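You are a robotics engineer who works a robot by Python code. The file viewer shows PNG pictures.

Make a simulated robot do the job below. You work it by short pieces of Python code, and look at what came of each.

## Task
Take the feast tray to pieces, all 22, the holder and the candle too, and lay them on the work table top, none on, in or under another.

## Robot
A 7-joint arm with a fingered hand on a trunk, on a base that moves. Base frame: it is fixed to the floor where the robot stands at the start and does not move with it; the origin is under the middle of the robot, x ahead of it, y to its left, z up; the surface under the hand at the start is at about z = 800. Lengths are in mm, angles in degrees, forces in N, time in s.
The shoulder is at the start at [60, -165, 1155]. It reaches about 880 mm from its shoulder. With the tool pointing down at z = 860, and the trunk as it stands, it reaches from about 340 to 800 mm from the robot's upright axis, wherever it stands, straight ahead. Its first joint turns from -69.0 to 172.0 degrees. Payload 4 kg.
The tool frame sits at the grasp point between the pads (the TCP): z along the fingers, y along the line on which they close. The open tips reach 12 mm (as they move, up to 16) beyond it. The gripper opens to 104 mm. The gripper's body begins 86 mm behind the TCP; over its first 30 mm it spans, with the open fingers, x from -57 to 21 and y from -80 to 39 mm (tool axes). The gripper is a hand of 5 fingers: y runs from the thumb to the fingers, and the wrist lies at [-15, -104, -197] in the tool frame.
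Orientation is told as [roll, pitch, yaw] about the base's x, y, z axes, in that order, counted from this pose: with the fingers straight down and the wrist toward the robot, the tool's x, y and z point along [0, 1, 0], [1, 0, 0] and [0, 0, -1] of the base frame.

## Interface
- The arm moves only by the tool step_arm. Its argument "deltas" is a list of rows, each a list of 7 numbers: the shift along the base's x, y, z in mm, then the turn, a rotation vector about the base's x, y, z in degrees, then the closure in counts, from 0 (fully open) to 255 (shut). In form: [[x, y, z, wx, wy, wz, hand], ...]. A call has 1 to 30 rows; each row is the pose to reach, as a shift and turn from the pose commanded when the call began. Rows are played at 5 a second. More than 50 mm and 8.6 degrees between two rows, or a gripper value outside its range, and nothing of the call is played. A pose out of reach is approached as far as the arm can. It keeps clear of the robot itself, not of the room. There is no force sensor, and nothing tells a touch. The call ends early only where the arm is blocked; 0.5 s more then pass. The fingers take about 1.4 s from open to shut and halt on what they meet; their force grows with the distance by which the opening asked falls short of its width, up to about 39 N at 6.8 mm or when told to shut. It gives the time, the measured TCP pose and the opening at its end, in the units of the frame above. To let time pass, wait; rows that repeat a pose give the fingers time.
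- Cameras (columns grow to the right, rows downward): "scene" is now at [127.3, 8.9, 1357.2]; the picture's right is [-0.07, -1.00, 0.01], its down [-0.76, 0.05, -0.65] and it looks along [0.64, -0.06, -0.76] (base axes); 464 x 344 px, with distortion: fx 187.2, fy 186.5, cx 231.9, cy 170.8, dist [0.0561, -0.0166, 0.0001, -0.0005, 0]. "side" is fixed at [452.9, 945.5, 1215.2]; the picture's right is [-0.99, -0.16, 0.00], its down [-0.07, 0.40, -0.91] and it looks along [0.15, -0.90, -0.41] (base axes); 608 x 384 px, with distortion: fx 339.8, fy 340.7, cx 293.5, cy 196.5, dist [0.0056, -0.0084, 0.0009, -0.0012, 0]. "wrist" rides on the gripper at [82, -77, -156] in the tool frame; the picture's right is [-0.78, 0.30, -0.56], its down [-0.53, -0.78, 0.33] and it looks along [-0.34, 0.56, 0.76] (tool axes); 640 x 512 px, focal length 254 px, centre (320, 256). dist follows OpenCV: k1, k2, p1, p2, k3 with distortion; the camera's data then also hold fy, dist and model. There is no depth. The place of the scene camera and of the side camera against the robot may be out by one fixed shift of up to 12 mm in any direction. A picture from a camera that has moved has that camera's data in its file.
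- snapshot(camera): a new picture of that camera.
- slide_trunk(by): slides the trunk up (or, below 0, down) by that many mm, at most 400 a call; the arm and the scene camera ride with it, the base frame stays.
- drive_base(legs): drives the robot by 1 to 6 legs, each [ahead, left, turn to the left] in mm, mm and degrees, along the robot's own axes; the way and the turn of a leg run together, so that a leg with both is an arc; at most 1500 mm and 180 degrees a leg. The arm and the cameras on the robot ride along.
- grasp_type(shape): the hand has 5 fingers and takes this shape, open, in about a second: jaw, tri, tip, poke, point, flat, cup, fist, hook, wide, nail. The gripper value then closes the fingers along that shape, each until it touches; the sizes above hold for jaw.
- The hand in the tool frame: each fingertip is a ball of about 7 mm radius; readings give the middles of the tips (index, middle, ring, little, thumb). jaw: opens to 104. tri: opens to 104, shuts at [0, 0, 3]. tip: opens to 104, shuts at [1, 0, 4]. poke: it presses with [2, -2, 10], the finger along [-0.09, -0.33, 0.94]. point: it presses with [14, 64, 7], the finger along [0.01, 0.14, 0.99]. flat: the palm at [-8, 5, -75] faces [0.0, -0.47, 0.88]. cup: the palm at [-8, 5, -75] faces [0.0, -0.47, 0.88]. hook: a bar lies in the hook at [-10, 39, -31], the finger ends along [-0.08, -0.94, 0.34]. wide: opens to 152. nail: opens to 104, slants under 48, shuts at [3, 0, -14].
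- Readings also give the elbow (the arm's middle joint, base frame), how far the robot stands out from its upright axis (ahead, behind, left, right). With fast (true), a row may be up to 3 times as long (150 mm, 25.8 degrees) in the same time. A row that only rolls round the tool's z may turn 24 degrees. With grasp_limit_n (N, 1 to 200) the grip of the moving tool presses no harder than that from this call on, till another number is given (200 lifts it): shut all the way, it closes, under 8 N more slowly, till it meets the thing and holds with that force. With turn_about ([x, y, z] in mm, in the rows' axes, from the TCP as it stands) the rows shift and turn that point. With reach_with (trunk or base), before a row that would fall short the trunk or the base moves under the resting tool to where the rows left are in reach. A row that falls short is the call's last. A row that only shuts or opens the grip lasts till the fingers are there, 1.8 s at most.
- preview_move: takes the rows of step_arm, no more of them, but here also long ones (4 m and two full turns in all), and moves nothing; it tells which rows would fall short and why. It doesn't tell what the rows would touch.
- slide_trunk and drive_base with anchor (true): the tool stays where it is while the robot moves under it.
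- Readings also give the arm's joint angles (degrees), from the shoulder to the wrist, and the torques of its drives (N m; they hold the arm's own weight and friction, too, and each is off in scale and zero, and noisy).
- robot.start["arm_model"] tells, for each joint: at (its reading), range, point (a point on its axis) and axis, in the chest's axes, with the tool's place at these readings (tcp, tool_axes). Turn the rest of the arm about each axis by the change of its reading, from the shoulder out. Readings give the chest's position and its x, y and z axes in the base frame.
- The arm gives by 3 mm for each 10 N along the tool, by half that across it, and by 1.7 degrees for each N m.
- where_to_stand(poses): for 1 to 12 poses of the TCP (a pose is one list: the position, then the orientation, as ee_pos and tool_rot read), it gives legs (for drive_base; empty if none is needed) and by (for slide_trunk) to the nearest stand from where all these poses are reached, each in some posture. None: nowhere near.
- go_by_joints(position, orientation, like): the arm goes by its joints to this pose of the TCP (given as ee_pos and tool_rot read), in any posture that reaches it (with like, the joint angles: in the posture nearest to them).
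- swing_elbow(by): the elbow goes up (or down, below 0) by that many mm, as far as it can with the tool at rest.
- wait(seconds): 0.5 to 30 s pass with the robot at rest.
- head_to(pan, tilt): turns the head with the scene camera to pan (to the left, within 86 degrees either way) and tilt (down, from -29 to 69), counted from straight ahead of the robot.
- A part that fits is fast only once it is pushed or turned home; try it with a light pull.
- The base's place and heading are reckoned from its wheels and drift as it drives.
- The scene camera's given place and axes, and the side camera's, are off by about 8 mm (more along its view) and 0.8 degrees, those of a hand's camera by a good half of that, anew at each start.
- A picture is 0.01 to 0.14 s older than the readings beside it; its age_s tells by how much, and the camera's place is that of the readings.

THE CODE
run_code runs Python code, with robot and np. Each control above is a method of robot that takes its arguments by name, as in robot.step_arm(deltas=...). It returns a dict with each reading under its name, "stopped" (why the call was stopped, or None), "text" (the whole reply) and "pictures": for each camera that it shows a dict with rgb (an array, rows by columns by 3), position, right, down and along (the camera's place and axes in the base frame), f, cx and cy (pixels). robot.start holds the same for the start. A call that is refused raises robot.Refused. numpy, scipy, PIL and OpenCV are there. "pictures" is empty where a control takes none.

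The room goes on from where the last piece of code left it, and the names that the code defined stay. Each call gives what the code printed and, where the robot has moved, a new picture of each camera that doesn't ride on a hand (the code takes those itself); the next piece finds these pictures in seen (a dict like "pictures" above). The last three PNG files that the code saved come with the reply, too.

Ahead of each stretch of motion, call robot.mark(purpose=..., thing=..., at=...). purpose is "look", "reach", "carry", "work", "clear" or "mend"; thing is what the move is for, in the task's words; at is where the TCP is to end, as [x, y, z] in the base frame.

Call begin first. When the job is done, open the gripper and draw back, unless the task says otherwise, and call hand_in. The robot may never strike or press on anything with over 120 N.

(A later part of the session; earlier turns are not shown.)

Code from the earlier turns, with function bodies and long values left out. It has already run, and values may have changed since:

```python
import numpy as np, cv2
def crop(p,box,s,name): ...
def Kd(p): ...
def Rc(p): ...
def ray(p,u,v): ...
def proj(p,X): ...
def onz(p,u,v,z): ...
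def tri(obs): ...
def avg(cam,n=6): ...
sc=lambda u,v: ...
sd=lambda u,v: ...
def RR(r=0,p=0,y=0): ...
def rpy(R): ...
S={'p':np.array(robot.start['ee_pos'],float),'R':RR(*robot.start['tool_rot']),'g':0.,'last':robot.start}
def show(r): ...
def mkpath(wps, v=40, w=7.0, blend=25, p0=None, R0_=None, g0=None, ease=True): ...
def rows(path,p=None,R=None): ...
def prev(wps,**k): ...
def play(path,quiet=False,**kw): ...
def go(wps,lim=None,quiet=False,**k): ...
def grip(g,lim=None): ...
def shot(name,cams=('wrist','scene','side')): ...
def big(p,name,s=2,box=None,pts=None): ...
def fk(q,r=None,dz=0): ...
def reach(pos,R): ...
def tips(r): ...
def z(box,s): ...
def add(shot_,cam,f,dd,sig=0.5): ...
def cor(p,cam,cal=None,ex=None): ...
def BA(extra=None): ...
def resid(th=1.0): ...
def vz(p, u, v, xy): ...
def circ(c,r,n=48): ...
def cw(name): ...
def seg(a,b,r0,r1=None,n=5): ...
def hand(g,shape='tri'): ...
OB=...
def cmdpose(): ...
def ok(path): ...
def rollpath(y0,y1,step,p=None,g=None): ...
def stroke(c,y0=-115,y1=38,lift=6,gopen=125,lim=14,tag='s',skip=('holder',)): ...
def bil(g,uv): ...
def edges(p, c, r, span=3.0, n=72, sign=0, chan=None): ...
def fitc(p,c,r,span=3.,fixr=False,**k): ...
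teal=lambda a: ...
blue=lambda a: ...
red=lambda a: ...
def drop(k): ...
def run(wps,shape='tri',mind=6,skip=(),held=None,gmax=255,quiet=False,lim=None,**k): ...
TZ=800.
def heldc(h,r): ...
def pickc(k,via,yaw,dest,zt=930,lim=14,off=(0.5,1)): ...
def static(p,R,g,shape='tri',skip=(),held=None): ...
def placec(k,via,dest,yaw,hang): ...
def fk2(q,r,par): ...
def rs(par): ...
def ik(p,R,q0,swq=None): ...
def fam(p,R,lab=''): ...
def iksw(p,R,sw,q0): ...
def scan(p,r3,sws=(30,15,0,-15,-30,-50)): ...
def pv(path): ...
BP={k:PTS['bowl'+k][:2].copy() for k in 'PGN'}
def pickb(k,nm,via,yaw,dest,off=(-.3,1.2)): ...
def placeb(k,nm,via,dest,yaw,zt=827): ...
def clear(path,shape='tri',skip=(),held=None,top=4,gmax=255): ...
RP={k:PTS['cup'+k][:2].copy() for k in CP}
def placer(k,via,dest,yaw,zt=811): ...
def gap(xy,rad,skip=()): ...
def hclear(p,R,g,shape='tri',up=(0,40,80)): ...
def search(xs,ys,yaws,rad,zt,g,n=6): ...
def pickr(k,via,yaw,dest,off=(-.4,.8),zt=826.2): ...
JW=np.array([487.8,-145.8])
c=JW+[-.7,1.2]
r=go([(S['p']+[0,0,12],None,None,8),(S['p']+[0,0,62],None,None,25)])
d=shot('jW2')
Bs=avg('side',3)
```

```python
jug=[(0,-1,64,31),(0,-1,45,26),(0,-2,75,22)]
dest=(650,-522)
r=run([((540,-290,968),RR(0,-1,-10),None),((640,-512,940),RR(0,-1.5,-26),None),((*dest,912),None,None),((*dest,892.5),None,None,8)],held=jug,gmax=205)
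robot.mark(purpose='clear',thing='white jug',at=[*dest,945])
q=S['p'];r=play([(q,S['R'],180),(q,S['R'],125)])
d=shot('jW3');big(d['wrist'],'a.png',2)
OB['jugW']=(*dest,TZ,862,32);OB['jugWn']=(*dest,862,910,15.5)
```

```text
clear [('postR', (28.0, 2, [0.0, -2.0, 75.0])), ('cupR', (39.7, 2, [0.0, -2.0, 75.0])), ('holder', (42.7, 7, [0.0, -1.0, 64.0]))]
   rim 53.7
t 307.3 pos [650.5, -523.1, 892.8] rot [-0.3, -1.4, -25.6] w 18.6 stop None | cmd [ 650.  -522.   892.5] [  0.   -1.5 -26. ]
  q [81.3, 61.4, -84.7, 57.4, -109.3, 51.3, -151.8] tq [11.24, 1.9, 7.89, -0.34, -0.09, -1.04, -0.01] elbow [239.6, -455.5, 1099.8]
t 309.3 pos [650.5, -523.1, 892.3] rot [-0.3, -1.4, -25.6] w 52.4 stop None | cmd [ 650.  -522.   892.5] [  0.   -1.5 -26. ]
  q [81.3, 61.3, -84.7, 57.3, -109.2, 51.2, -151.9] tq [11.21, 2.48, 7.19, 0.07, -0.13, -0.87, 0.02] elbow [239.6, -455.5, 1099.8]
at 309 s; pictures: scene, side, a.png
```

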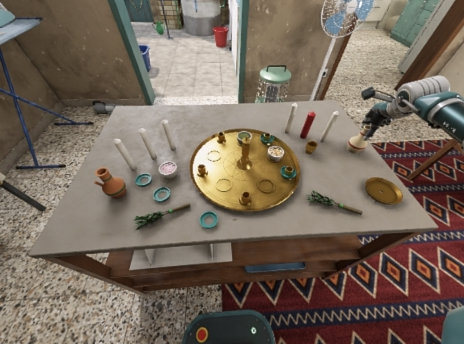

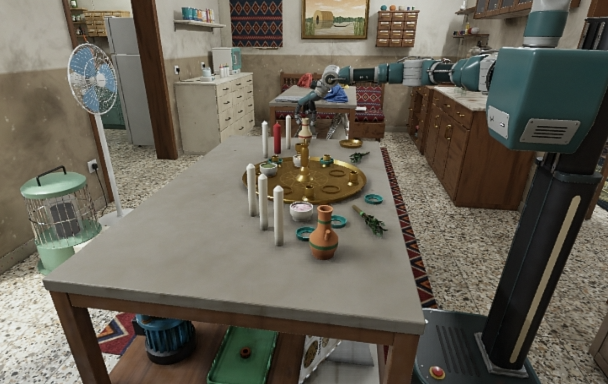

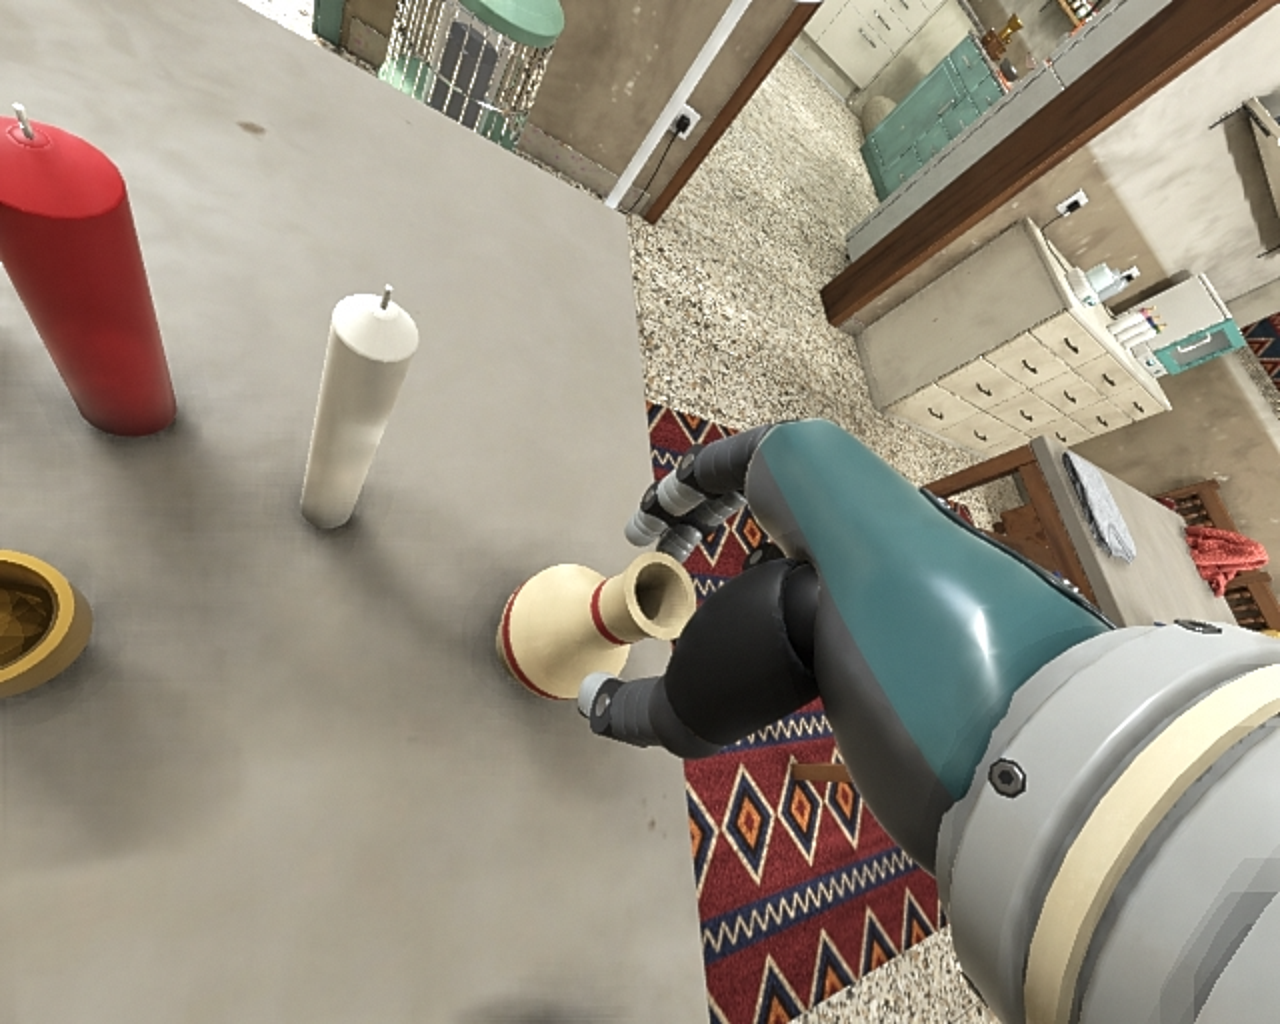

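```python
for y in (-30,-15,0,15): print(y,'N',static((*BP['N'],831.5),RR(0,0,y),55,skip=('bowlN','tray','table')).replace('\n',' '),'\n   G',static((*BP['G'],831.5),RR(0,0,y),55,skip=('bowlG','tray','table')).replace('\n',' '))
search(range(540,640,10),range(-480,-380,10),(-30,-15,0),29.5,827,62,3)
pickb('N','bowl of nuts',[((650,-522,945),None,None,25),((600,-400,955),RR(0,0,-22),100),((612,-250,915),RR(0,0,-20),55)],-20,(595,-432),off=(-.3,1.2))
```

```text
-30 N clear [('cupFR', (22.4, 0, [8.0, 49.0, -1.0])), ('postFR', (32.7, 0, [8.0, 53.0, -14.0]))]    rim 27.3 
   G clear [('stud', (33.7, 0, [-15.0, -65.0, -155.0])), ('stem', (39.1, 0, [-15.0, -65.0, -155.0]))]    rim 22.5
-15 N clear [('cupFR', (13.7, 0, [8.0, 49.0, -1.0])), ('postFR', (22.5, 0, [8.0, 53.0, -14.0]))]    rim 33.5 
   G clear [('stud', (32.0, 0, [-15.0, -65.0, -155.0])), ('stem', (37.6, 0, [-15.0, -65.0, -155.0]))]    rim 21.4
0 N clear [('cupFR', (10.5, 0, [8.0, 49.0, -1.0])), ('cupR', (14.5, 0, [0.0, -50.0, -3.0]))]    rim 41.8 
   G clear [('stud', (36.8, 0, [-15.0, -78.0, -169.0])), ('stem', (38.1, 0, [0.0, -56.0, -57.0]))]    rim 21.4
15 N clear [('cupR', (10.6, 0, [0.0, -50.0, -3.0])), ('cupFR', (10.7, 0, [-9.0, 49.0, -1.0]))]    rim 51.9 
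   G clear [('stem', (43.8, 0, [0.0, -56.0, -57.0])), ('stemf', (44.9, 0, [0.0, -57.0, -21.0]))]    rim 21.7
(np.float64(69.1), 540, -400, -15, 69, 54) every row is in reach
(np.float64(60.5), 560, -430, 0, 61, 47) every row is in reach
(np.float64(39.7), 600, -420, -15, 40, 31) every row is in reach
clear [('jugWn', (9.9, 0, [0.0, -34.0, 3.0])), ('bowlN', (10.8, 14, [-9.0, 48.0, 4.0])), ('cupFR', (15.8, 14, [8.0, 49.0, -1.0]))]
   rim 32.4
t 313.5 pos [619.6, -202.5, 831.2] rot [0.0, -0.1, -19.8] w 81.6 stop None | cmd [ 619.4 -200.9  831.5] [  0.   0. -20.]
  q [77.0, 48.5, -90.1, 94.4, -135.1, 68.6, -103.7] tq [11.61, 1.23, 8.08, 0.75, -0.57, -0.25, 0.06] elbow [293.8, -405.0, 1076.0]
t 315.3 pos [618.7, -201.3, 831.5] rot [0.0, -0.1, -19.7] w 51.6 stop None | cmd [ 619.4 -200.9  831.5] [  0.   0. -20.]
  q [77.0, 48.4, -90.1, 94.5, -135.2, 68.7, -103.7] tq [11.64, 2.26, 8.38, 0.79, -0.6, -0.32, 0.06] elbow [293.8, -405.0, 1076.0]
  tips [[8.0, 32.8, 4.6], [-9.0, 30.8, 4.6], [-24.7, -7.8, -55.5], [-35.8, -7.9, -63.7], [-0.2, -34.9, 3.3]]
t 316.8 pos [619.9, -203.1, 886.8] rot [0.0, -0.1, -19.7] w 49.4 stop None | cmd [ 619.4 -200.9  886.5] [  0.   0. -20.]
  q [81.8, 49.6, -87.6, 96.6, -130.3, 73.6, -107.0] tq [12.19, 0.81, 9.27, 0.07, -0.52, -0.32, 0.04] elbow [293.6, -409.7, 1098.9]
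[[8.6, 30.5, 3.9], [-9.0, 29.7, 4.7], [-25.2, -4.1, -67.5], [-36.6, -5.3, -69.5], [-0.2, -34.9, 3.3]]
at 317 s; pictures: scene, side, a.png, b.png
```

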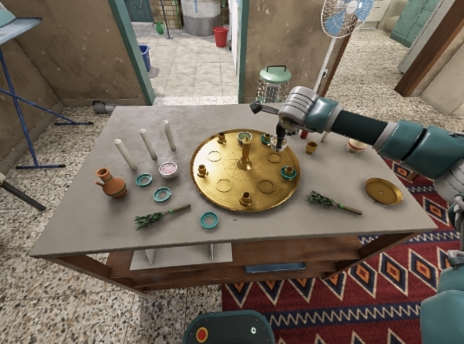

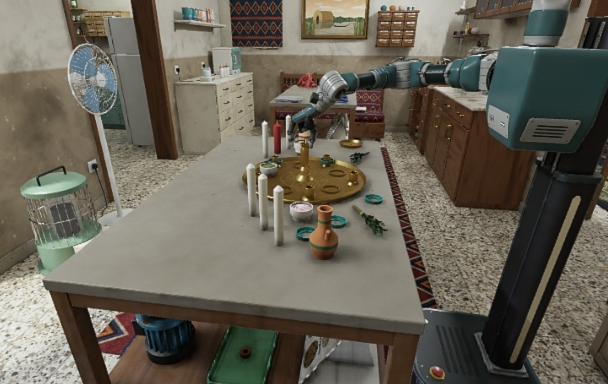

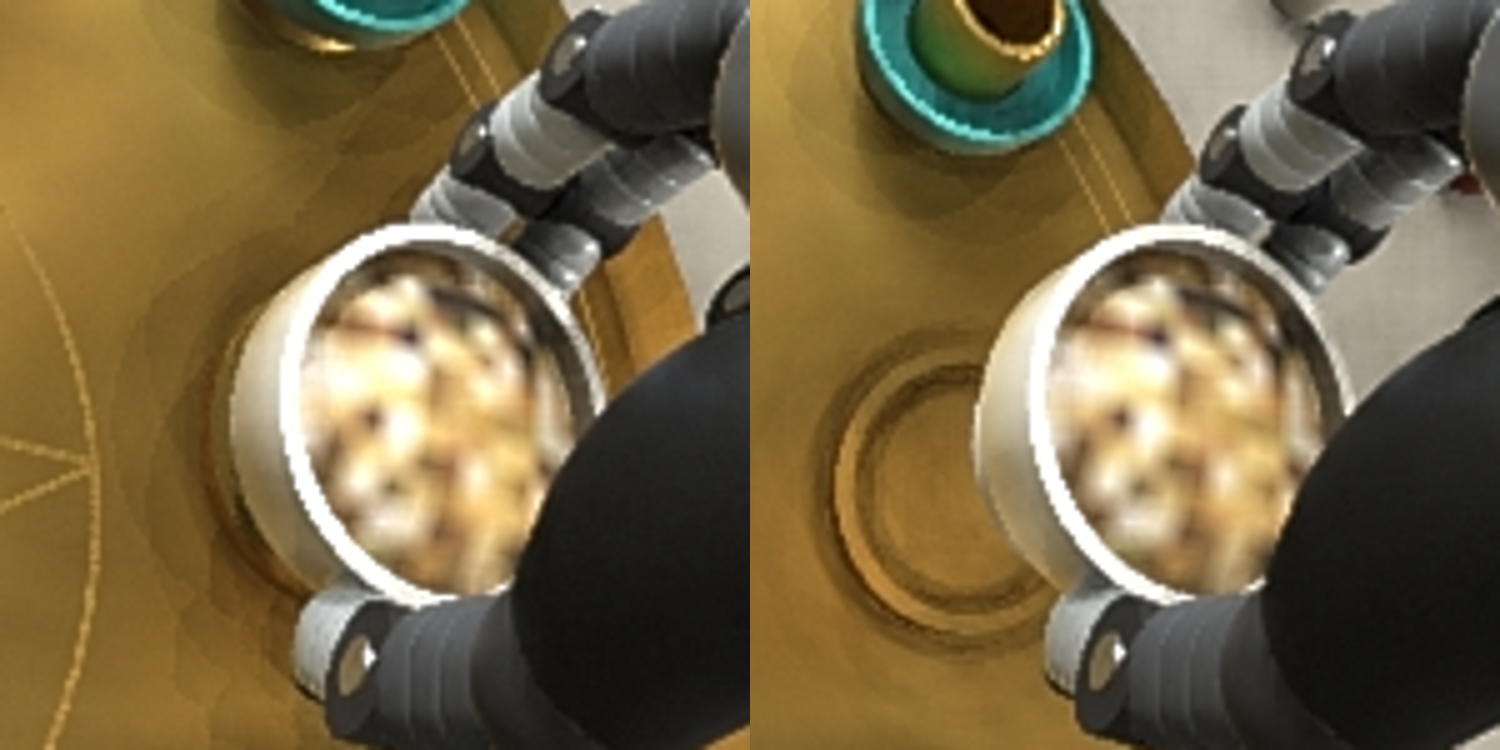

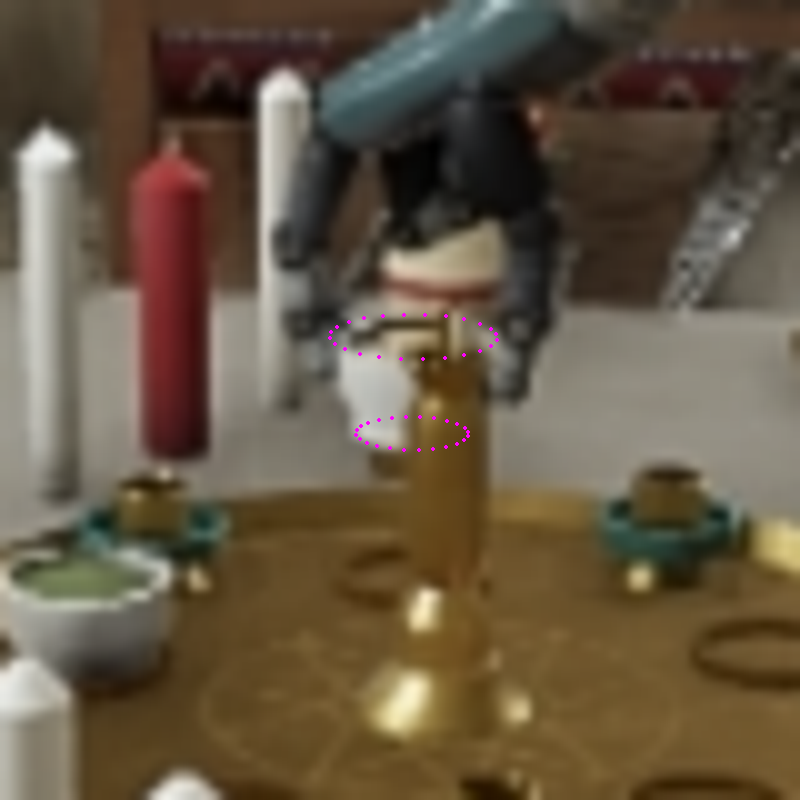

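```python
placeb('N','bowl of nuts',[((590,-330,895),RR(0,0,-17),None),((597,-418,880),RR(0,0,-15),None)],(598,-425),-15,zt=827.5)
```

```text
clear [('jugW', (28.3, 0, [-41.0, 20.0, -45.0])), ('jugWn', (36.2, 0, [-42.0, 24.0, -99.0]))]
   rim 124.4
clear [('table', (16.5, 10, [8.0, 34.0, 4.0])), ('jugW', (28.3, 10, [-41.0, 20.0, -45.0])), ('holder', (33.2, 4, [0.0, -2.0, 6.0]))]
   rim 48.4
t 319.4 pos [598.9, -426.1, 826.7] rot [0.1, -0.2, -14.9] w 49.4 stop None | cmd [ 598.  -425.   827.5] [  0.   0. -15.]
  q [73.5, 68.8, -87.9, 82.0, -117.3, 45.3, -139.4] tq [9.45, 4.04, 8.67, -0.25, -0.23, -0.9, 0.02] elbow [195.0, -474.7, 1094.1]
(array([ 596.5, -423.7,  835. ]), np.float64(28.67621579472915), 53)
at 321 s; pictures: scene, side, c.png
```

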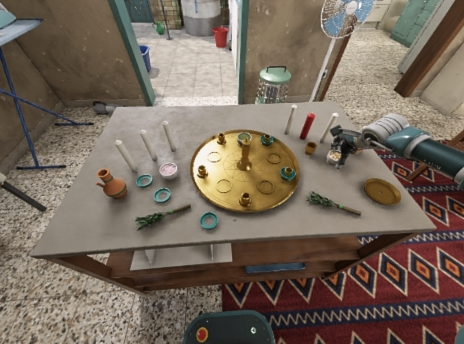

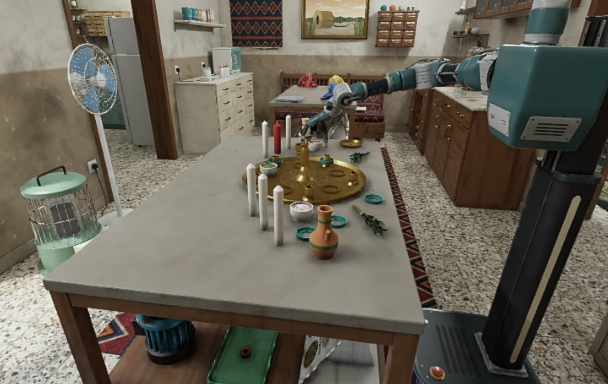

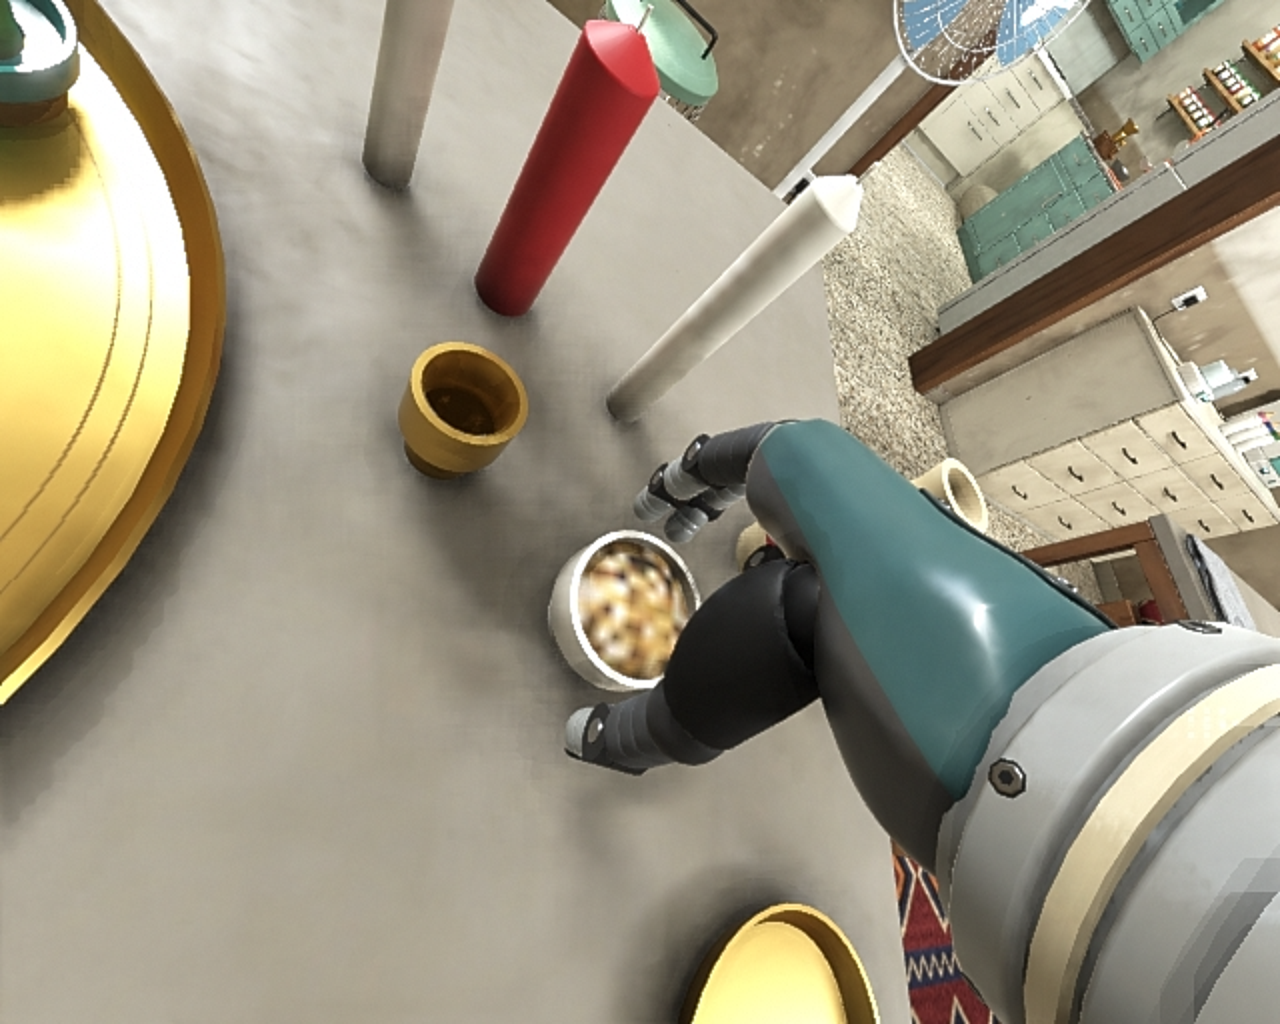

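```python
pickb('G','bowl of henna',[((598,-425,880),None,None,25),((615,-300,915),RR(0,0,-10),None),((695,-175,915),RR(0,0,0),55)],0,(558,-338),off=(0,1.2))
```

```text
clear [('bowlN', (8.2, 0, [0.0, -46.0, 3.0])), ('bowlG', (10.3, 14, [0.0, -48.0, 3.0])), ('tray', (17.5, 14, [8.0, 48.0, 4.0]))]
   rim 21.5
t 324.4 pos [713.9, -93.8, 831.8] rot [-0.1, -0.1, 0.3] w 80.9 stop None | cmd [714.  -92.2 831.5] [0. 0. 0.]
  q [76.4, 27.7, -86.6, 67.1, -126.8, 55.5, -130.4] tq [13.9, 1.1, 7.18, 0.82, -0.4, -0.66, 0.05] elbow [360.6, -305.3, 1066.9]
t 326.2 pos [713.7, -94.0, 832.0] rot [-0.1, -0.1, 0.3] w 50.1 stop None | cmd [714.  -92.2 831.5] [0. 0. 0.]
  q [76.4, 27.8, -86.6, 67.1, -126.9, 55.6, -130.4] tq [13.88, 1.12, 7.64, 0.29, -0.36, -0.79, 0.06] elbow [363.0, -304.2, 1067.0]
  tips [[8.9, 32.5, 3.7], [-9.3, 31.4, 3.3], [-25.5, -6.9, -57.9], [-36.9, -8.1, -63.8], [0.3, -34.8, 3.5]]
t 327.6 pos [713.6, -92.4, 887.1] rot [-0.1, -0.1, 0.3] w 49.7 stop None | cmd [714.  -92.2 886.5] [0. 0. 0.]
  q [80.9, 29.1, -85.1, 70.2, -123.7, 60.7, -131.8] tq [14.86, 1.09, 8.12, 0.28, -0.37, -0.67, 0.1] elbow [358.6, -314.2, 1088.9]
[[9.1, 31.4, 3.9], [-9.2, 29.4, 4.1], [-25.0, -3.1, -66.2], [-37.0, -5.0, -70.9], [0.3, -34.8, 3.5]]
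at 328 s; pictures: scene, side, a.png, b.png
```

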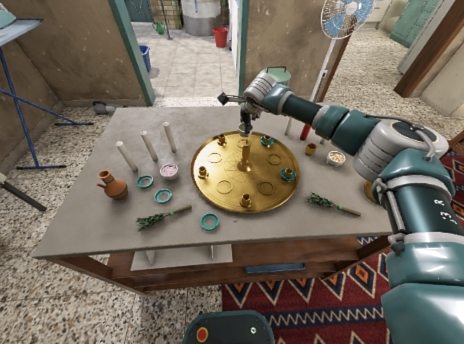

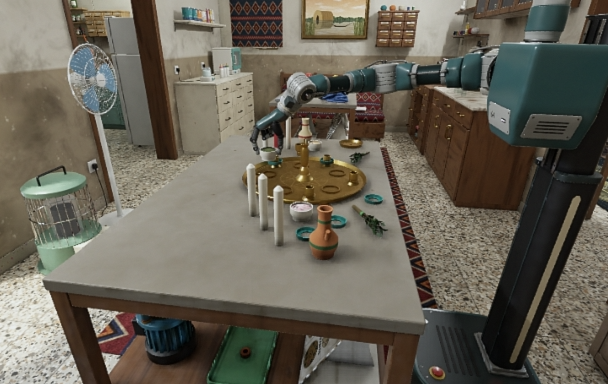

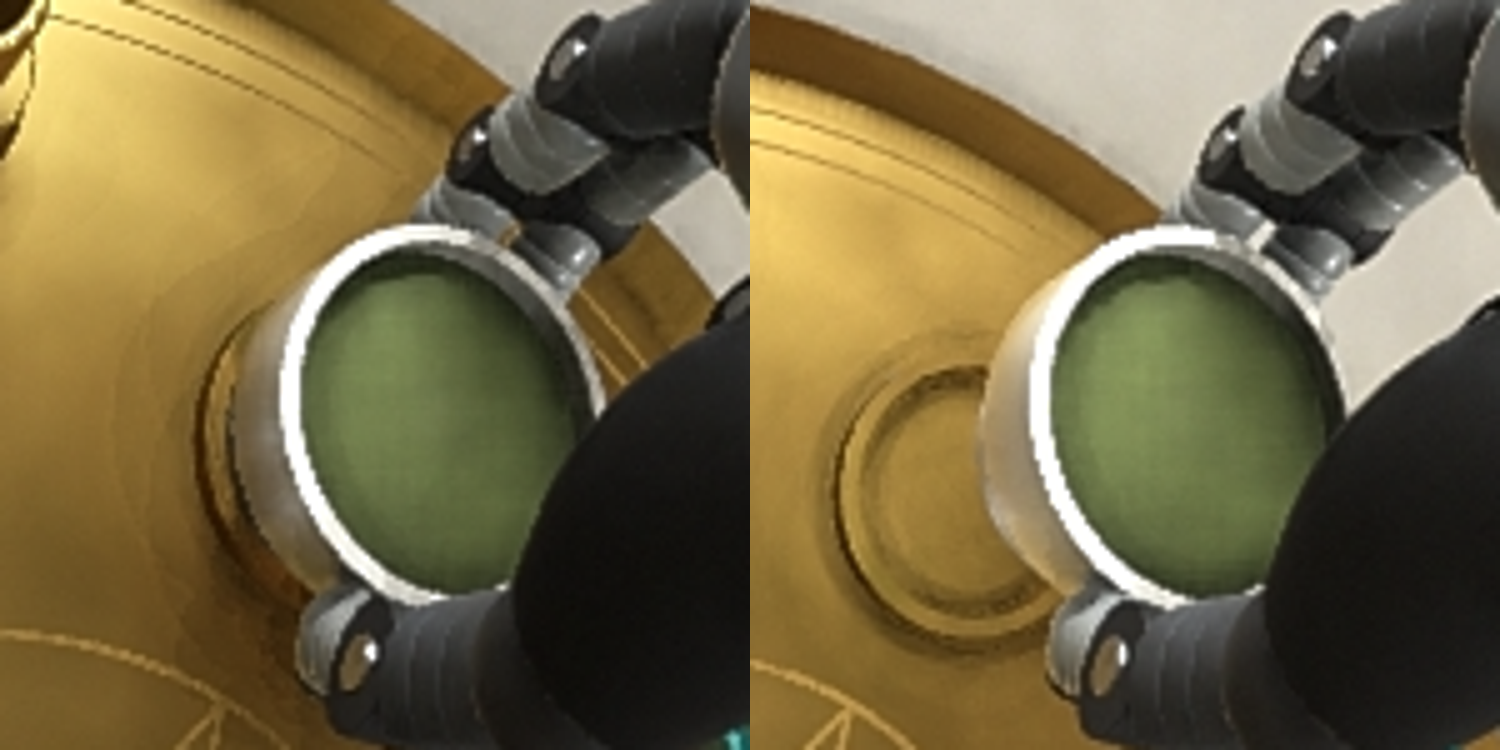

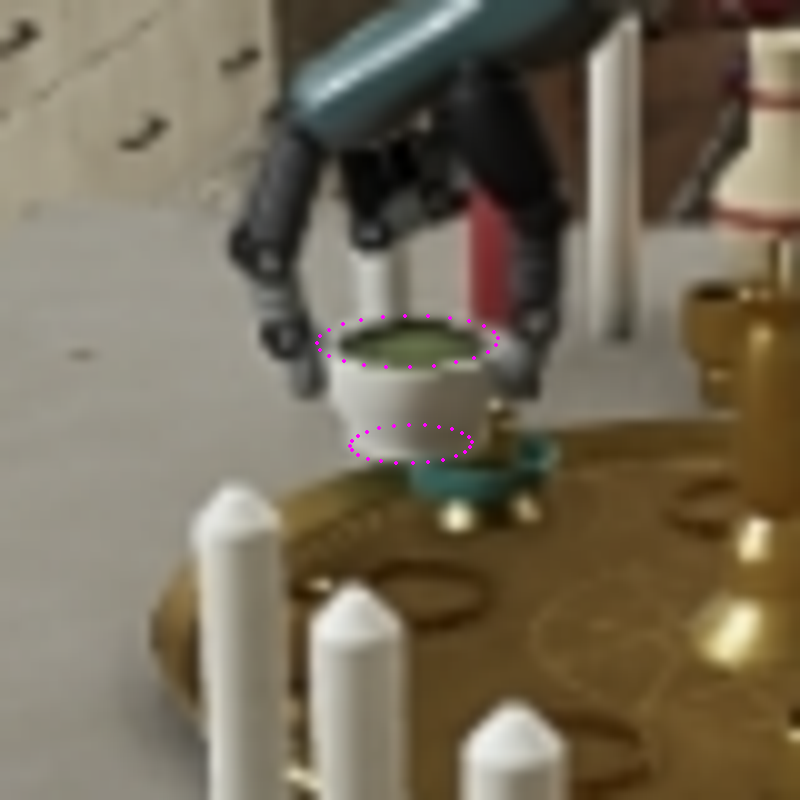

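```python
OB['bowlN']=(597.5,-424.5,TZ,837,29.5)
placeb('G','bowl of henna',[((680,-195,897),RR(0,0,-5),None),((556,-332,885),RR(0,0,-22),None)],(552,-340),-25,zt=827.3)
```

```text
clear [('bowlN', (16.2, 0, [-9.0, 52.0, -14.0])), ('holder', (18.1, 0, [8.0, 52.0, -14.0]))]
   rim 44.1
clear [('table', (16.3, 12, [8.0, 34.0, 4.0])), ('bowlN', (21.7, 12, [-9.0, 42.0, -14.0])), ('holder', (26.8, 12, [8.0, 42.0, -22.0]))]
   rim 32.7
t 331.1 pos [552.8, -340.8, 826.9] rot [0.0, 0.0, -24.6] w 48.5 stop None | cmd [ 552.  -340.   827.3] [  0.   0. -25.]
  q [70.5, 69.3, -86.6, 102.0, -135.1, 60.8, -108.5] tq [8.33, 5.02, 7.84, 0.29, -0.4, -0.21, 0.0] elbow [191.9, -477.6, 1092.4]
(array([ 551.5, -338.9,  835. ]), np.float64(28.693540824119612), 48)
at 333 s; pictures: scene, side, c.png
```

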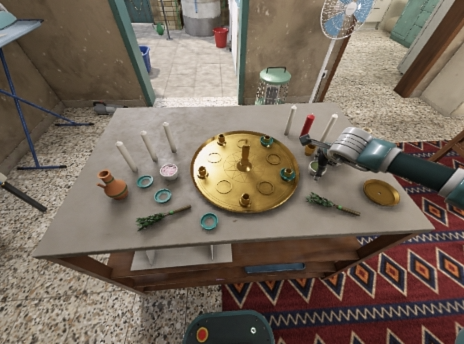

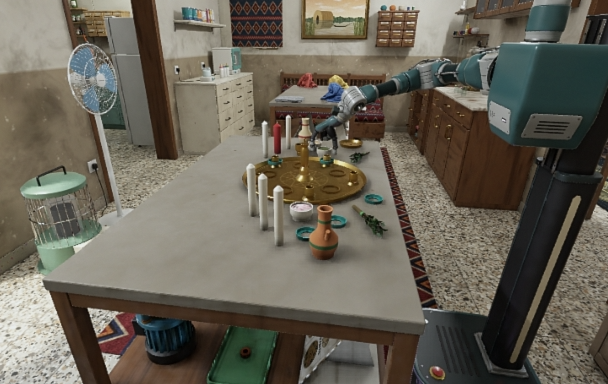

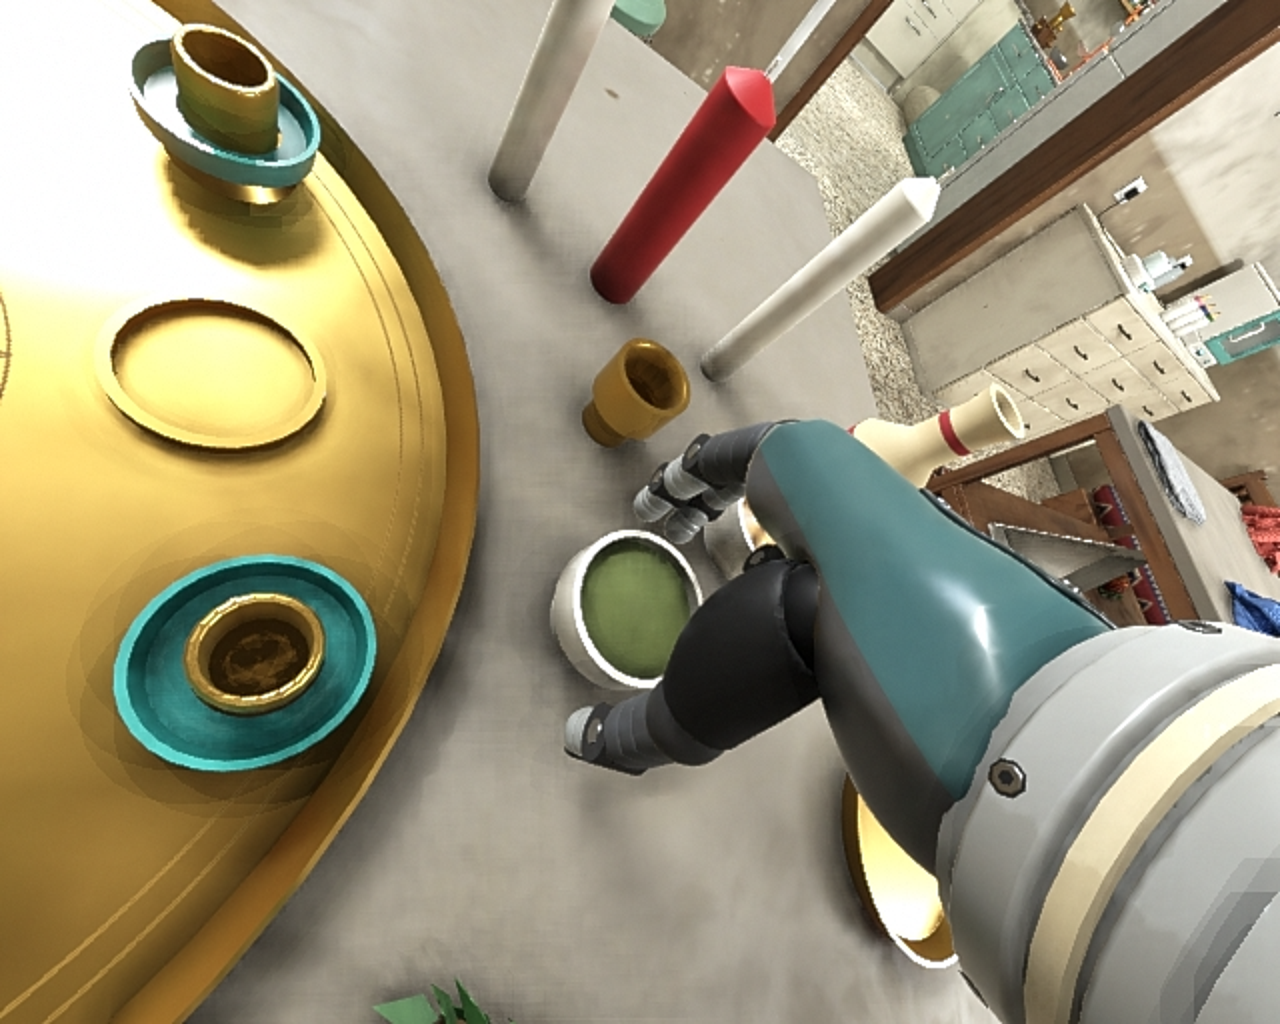

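```python
for i,t in enumerate((-50,-20,10,40,65,85)): OB[f'lyW{i}']=(397+.42*t,-349+.91*t,TZ,815 if t<20 else 835,9 if t<20 else 20)
search(range(360,560,10),range(-480,-150,10),(-45,-30,-15,0,15),26.4,812,88,5)
print(fitc(cw('bG3'),(*RP['R'],826),26.3,4,sign=-1,chan=teal),fitc(cw('bG2'),(*RP['FR'],826),26.3,4,sign=-1,chan=teal))
pickr('FR',[((552,-340,880),None,None,25),((650,-235,895),RR(0,0,0),None)],13,(495,-415),off=(0.3,1.2))
```

```text
(np.float64(37.8), 480, -400, -15, 38, 30) every row is in reach
(np.float64(25.7), 510, -430, -45, 30, 20) every row is in reach
(np.float64(23.4), 430, -420, 15, 23, 22) would fall short: row 1 (row 1: joint 7 at its end (1 is at the should
(np.float64(21.0), 540, -480, -30, 21, 22) every row is in reach
(np.float64(20.7), 370, -200, -45, 22, 16) every row is in reach
(array([ 532.9, -228.5,  826. ]), np.float64(25.92444377274702), 72) (array([ 714.1, -182.3,  826. ]), np.float64(29.711356977459232), 19)
clear [('cupFR', (5.7, 11, [0.0, -41.0, 3.0])), ('bowlG', (8.2, 0, [0.0, -46.0, 3.0])), ('tray', (12.2, 11, [8.0, 41.0, 4.0]))]
   rim 1.3
t 335.8 pos [711.7, -187.0, 826.2] rot [-0.4, -0.3, 13.1] w 68.7 stop None | cmd [ 712.1 -186.4  826.2] [ 0.  0. 13.]
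  q [74.4, 38.2, -84.0, 64.9, -110.6, 45.8, -161.0] tq [12.87, 1.25, 6.64, 0.42, -0.11, -0.67, 0.02] elbow [329.2, -361.2, 1064.3]
t 338.6 pos [711.4, -187.4, 826.1] rot [-0.4, -0.2, 13.0] w 43.9 stop None | cmd [ 712.1 -186.4  826.2] [ 0.  0. 13.]
  q [74.4, 37.9, -84.0, 64.5, -110.5, 45.9, -161.2] tq [13.77, 1.69, 7.75, 0.5, -0.04, -0.9, 0.03] elbow [329.7, -357.5, 1066.5]
  tips [[8.5, 28.1, 4.1], [-7.7, 26.5, 3.5], [-25.3, -6.0, -64.1], [-35.4, -5.2, -70.4], [0.3, -31.8, 3.1]]
t 340.1 pos [711.7, -186.9, 871.3] rot [-0.4, -0.2, 13.0] w 43.5 stop None | cmd [ 712.1 -186.4  871.2] [ 0.  0. 13.]
  q [78.2, 39.4, -83.0, 67.4, -109.2, 50.6, -160.9] tq [13.89, 0.99, 8.1, 0.27, 0.0, -0.86, 0.07] elbow [329.7, -365.1, 1083.6]
[[8.5, 28.1, 4.1], [-8.6, 27.1, 4.5], [-25.4, -3.4, -65.3], [-36.6, -5.7, -70.9], [0.3, -31.8, 3.1]]
at 340 s; pictures: scene, side, a.png
```

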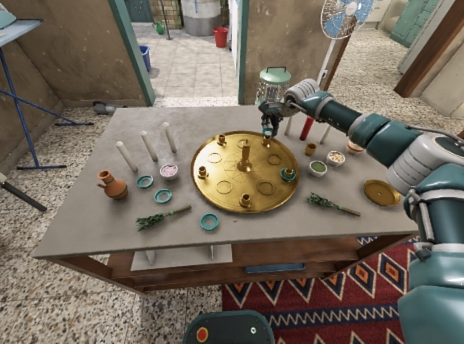

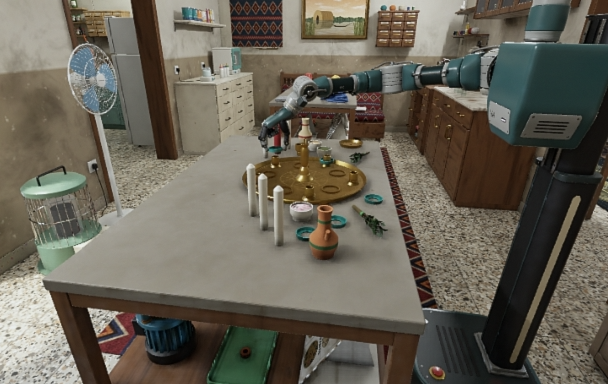

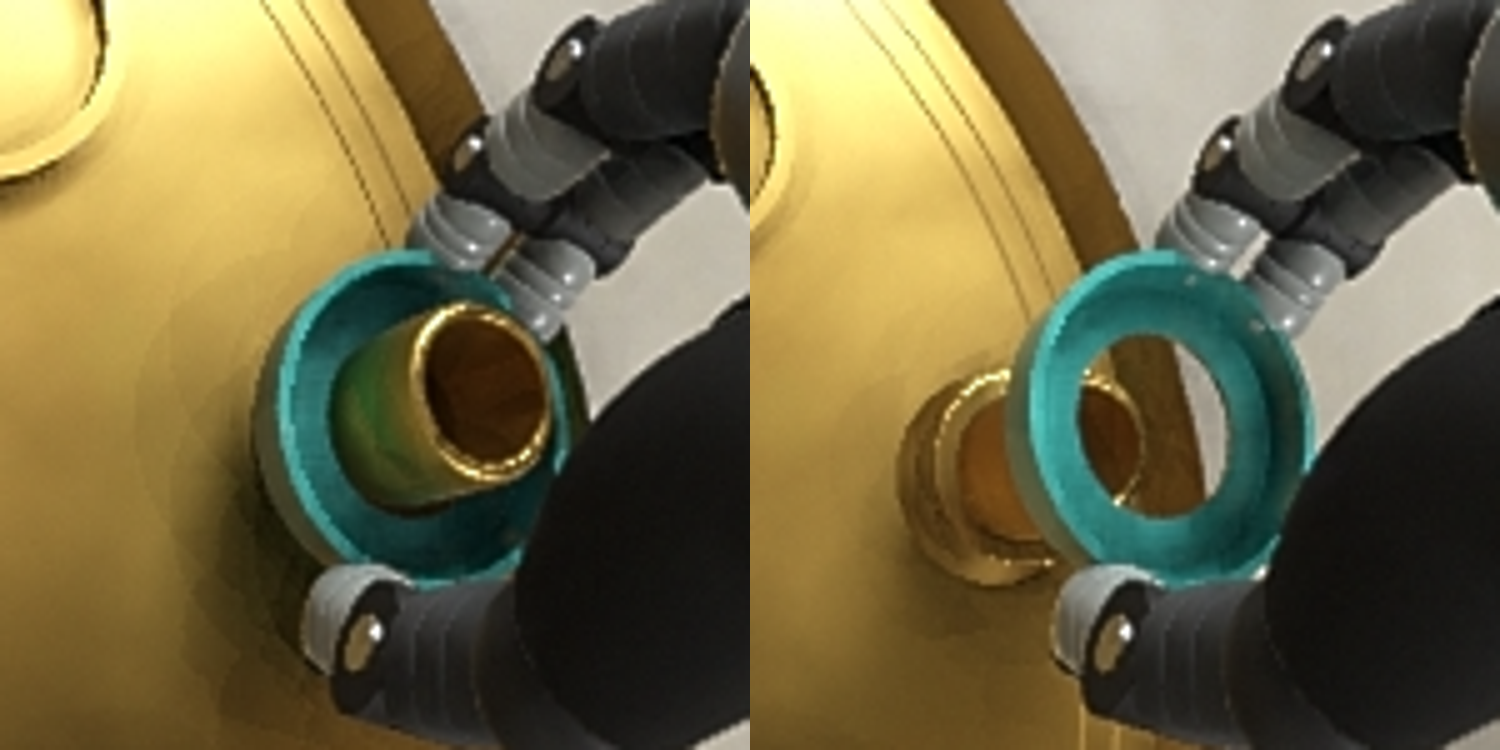

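```python
import inspect
print(S['p'],S['g'],S['last']['text'])
print(OB)
print(RP)
a=robot.snapshot(camera='scene'); b=robot.snapshot(camera='side')
from PIL import Image
Image.fromarray(a['pictures']['scene']['rgb']).resize((1392,1032),Image.LANCZOS).save('sc.png')
Image.fromarray(b['pictures']['side']['rgb']).resize((1520,960),Image.LANCZOS).save('sd.png')
```

```text
[ 712.1 -186.4  871.2] 255.0 t: 340.1
ee_pos: [711.7, -186.9, 871.3]
tool_rot: [-0.4, -0.2, 13.0]
width: 43.5
shape: tri
fingertips: [[8.5, 28.1, 4.1], [-8.6, 27.1, 4.5], [-25.4, -3.4, -65.3], [-36.6, -5.7, -70.9], [0.3, -31.8, 3.1]]
joint angles: [78.2, 39.4, -83.0, 67.4, -109.2, 50.6, -160.9]
joint torques: [13.89, 0.99, 8.1, 0.27, 0.0, -0.86, 0.07]
elbow: [329.7, -365.1, 1083.6]
joints allow a turn about the tool's z of: [110.0, 0.0]
trunk travel left (down, up): [-632.0, 278.0]
robot x, y, heading: [-3.3, 1.6, 0.2]
stands out: [777.0, 242.0, 242.0, 424.0]
chest position: [-9.7, 10.6, 1140.1]
chest axes: [[1.0, 0.0, 0.0086], [0.0, 1.0, -0.0091], [-0.0086, 0.0091, 0.9999]]
head pan, tilt: [-4.2, 50.4]
{'tray': (592, -82.5, 800.0, 803, 200), 'stem': (591.5, -82, 800.0, 922, 13.5), 'red': (740, -351, 800.5, 930, 14), 'postN': (np.float64(433.976811448182), np.float64(-69.43110139041772), 800.0, 839, 13), 'postL': (np.float64(556.3855512299343), np.float64(71.72969429228594), 800.0, 839, 13), 'cupR': (np.float64(530.5561268876983), np.float64(-229.00933472625226), 816, 826.5, 26.4), 'postR': (np.float64(530.5561268876983), np.float64(-229.00933472625226), 800.0, 839, 13), 'postFL': (np.float64(728.0746327938238), np.float64(-1.2492593919766235), 800.0, 839, 13), 'postFR': (np.float64(711.7677039936448), np.float64(-187.6376123967156), 800.0, 839, 13), 'stud': (591, -81, 920, 937, 5), 'holder': (648, -346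, 800.5, 845, 19), 'cFR': (773, -287, 800.0, 947, 11), 'cR': (708.7, -422.8, 800.0, 947, 11), 'cN': (592, 316, 800.0, 947, 11), 'cL': (641.5, 254, 800.0, 947, 11), 'cFL': (688, 191, 800.0, 947, 11), 'stemf': (591.5, -82, 800.0, 820, 27), 'dish': (449, -520, 800.0, 815, 52), 'lyW0': (376.0, -394.5, 800.0, 815, 9), 'lyW1': (388.6, -367.2, 800.0, 815, 9), 'lyW2': (401.2, -339.9, 800.0, 815, 9), 'lyW3': (413.8, -312.6, 800.0, 835, 20), 'lyW4': (424.3, -289.85, 800.0, 835, 20), 'lyW5': (432.7, -271.65, 800.0, 835, 20), 'lyO0': (428.5, 115.5, 800.0, 815, 9), 'lyO1': (417.4, 143.4, 800.0, 815, 9), 'lyO2': (406.3, 171.3, 800.0, 815, 9), 'lyO3': (395.2, 199.2, 800.0, 835, 20), 'lyO4': (385.95, 222.45, 800.0, 835, 20), 'lyO5': (378.55, 241.05, 800.0, 835, 20), 'jugO': (487, 338, 800.0, 862, 33), 'jugOn': (487, 338, 862, 910, 15.5), 'spout': (474, 372, 830, 868, 8), 'bowlP': (561, 186, 800.0, 837, 29.5), 'ringL': (537, 268, 800.0, 810, 26.4), 'ringFL': (474.5, 197, 800.0, 810, 26.4), 'ringN': (375, 45, 800.0, 810, 26.4), 'jugW': (650, -522, 800.0, 862, 32), 'jugWn': (650, -522, 862, 910, 15.5), 'bowlN': (597.5, -424.5, 800.0, 837, 29.5), 'bowlG': (552, -340, 800.0, 837, 29.5)}
{'N': array([434. , -69.4]), 'L': array([556.4,  71.7]), 'R': array([ 530.6, -229. ]), 'FL': array([728.1,  -1.2]), 'FR': array([ 711.8, -187.6])}
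at 340 s; pictures: sc.png, sd.png
```

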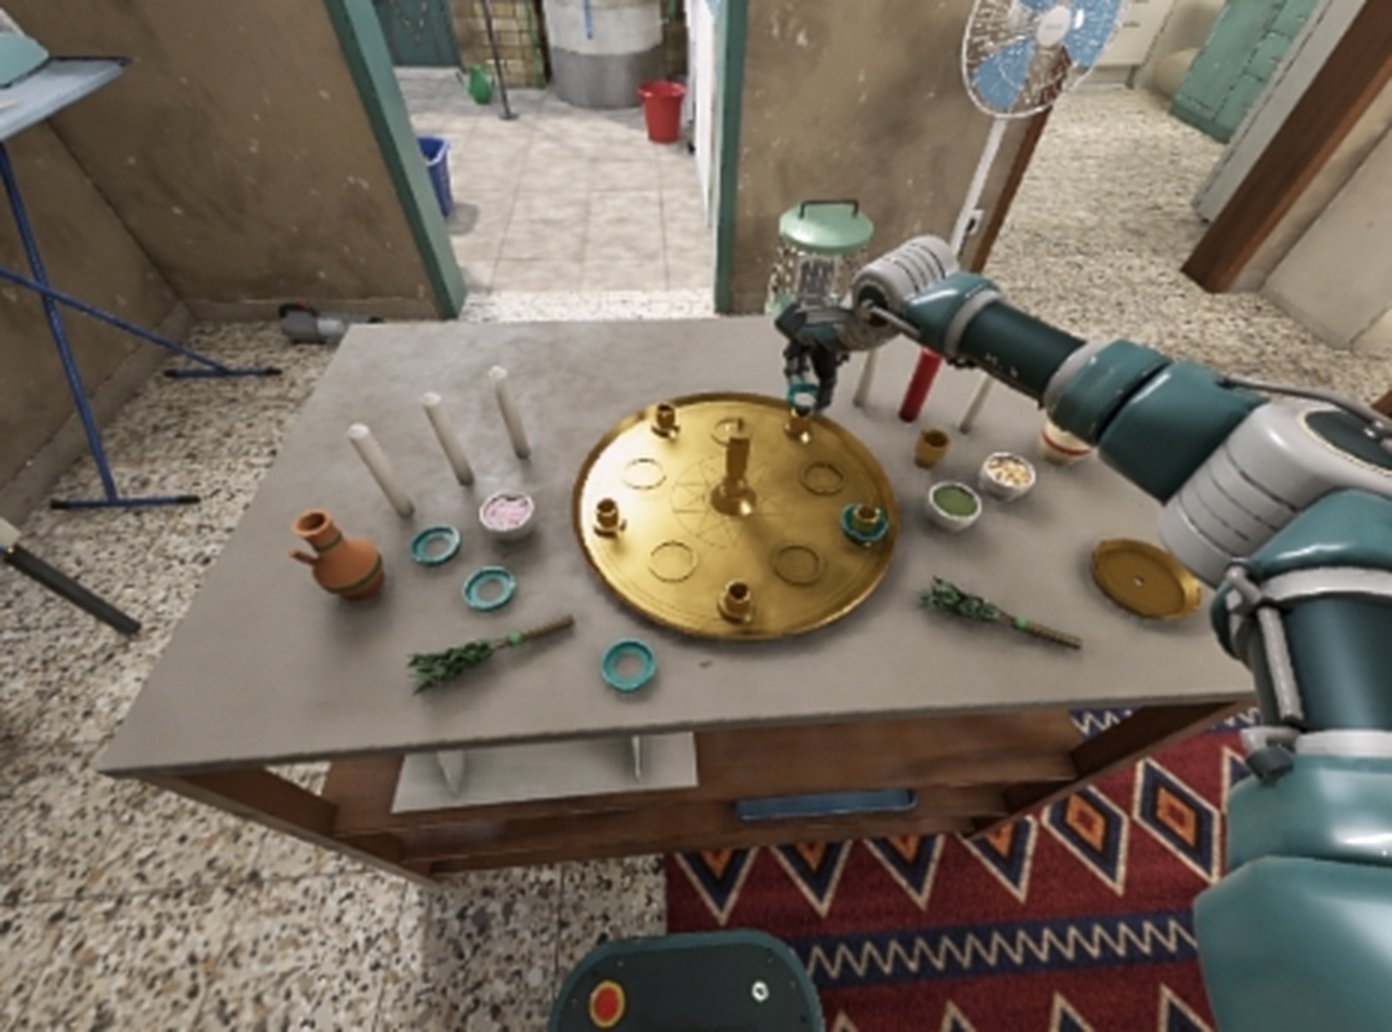

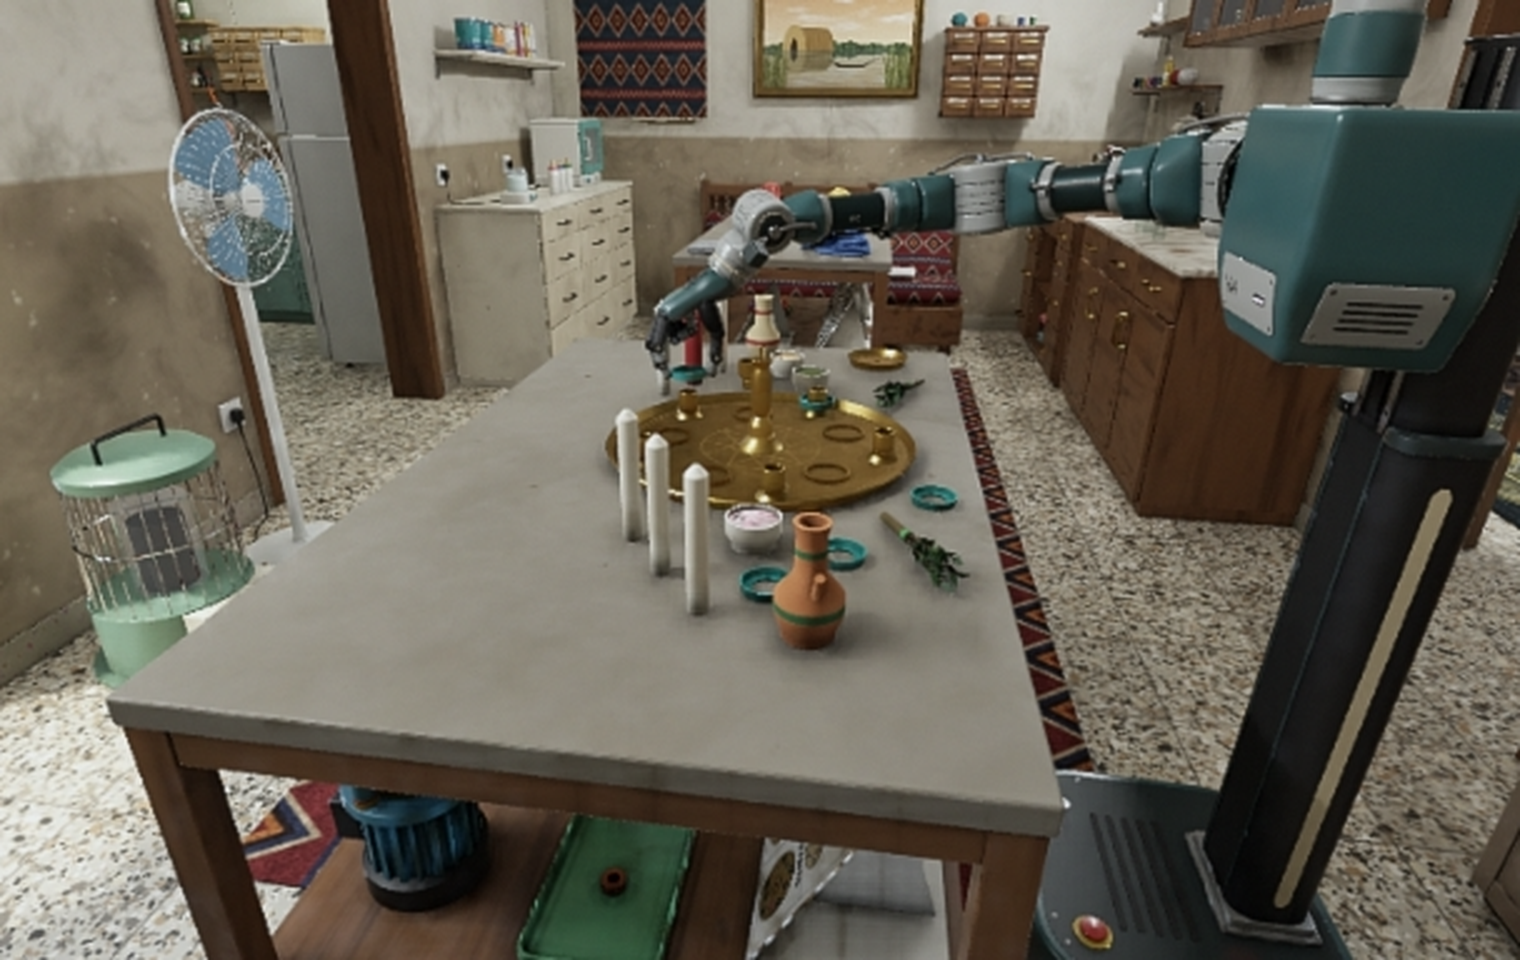

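```python
robot.mark(purpose='carry',thing='teal ring, far right',at=[480,-400,812])
placer('FR',[((600,-290,895),RR(0,0,-5),None),((485,-392,875),RR(0,0,-15),None)],(480,-400),-15,zt=812)
```

```text
clear [('bowlG', (29.8, 0, [9.0, 47.0, -30.0])), ('lyW1', (31.8, 0, [0.0, -50.0, -21.0]))]
   rim 119.4
clear [('postFR', (23.1, 0, [6.0, 19.0, 4.0])), ('bowlG', (29.3, 8, [8.0, 30.0, 4.0])), ('bowlN', (37.3, 12, [-7.0, 49.0, -46.0]))]
   rim 48.8
t 343.1 pos [480.7, -401.0, 811.9] rot [-0.3, 0.2, -14.8] w 43.2 stop None | cmd [ 480. -400.  812.] [  0.   0. -15.]
  q [65.1, 84.6, -87.7, 107.5, -131.5, 44.6, -122.5] tq [6.14, 6.77, 8.12, 0.58, -0.35, -0.6, 0.1] elbow [107.3, -504.7, 1116.1]
(array([ 479.2, -399. ,  809. ]), np.float64(26.011934376694036), 71)
at 345 s; pictures: scene, side, c.png
```

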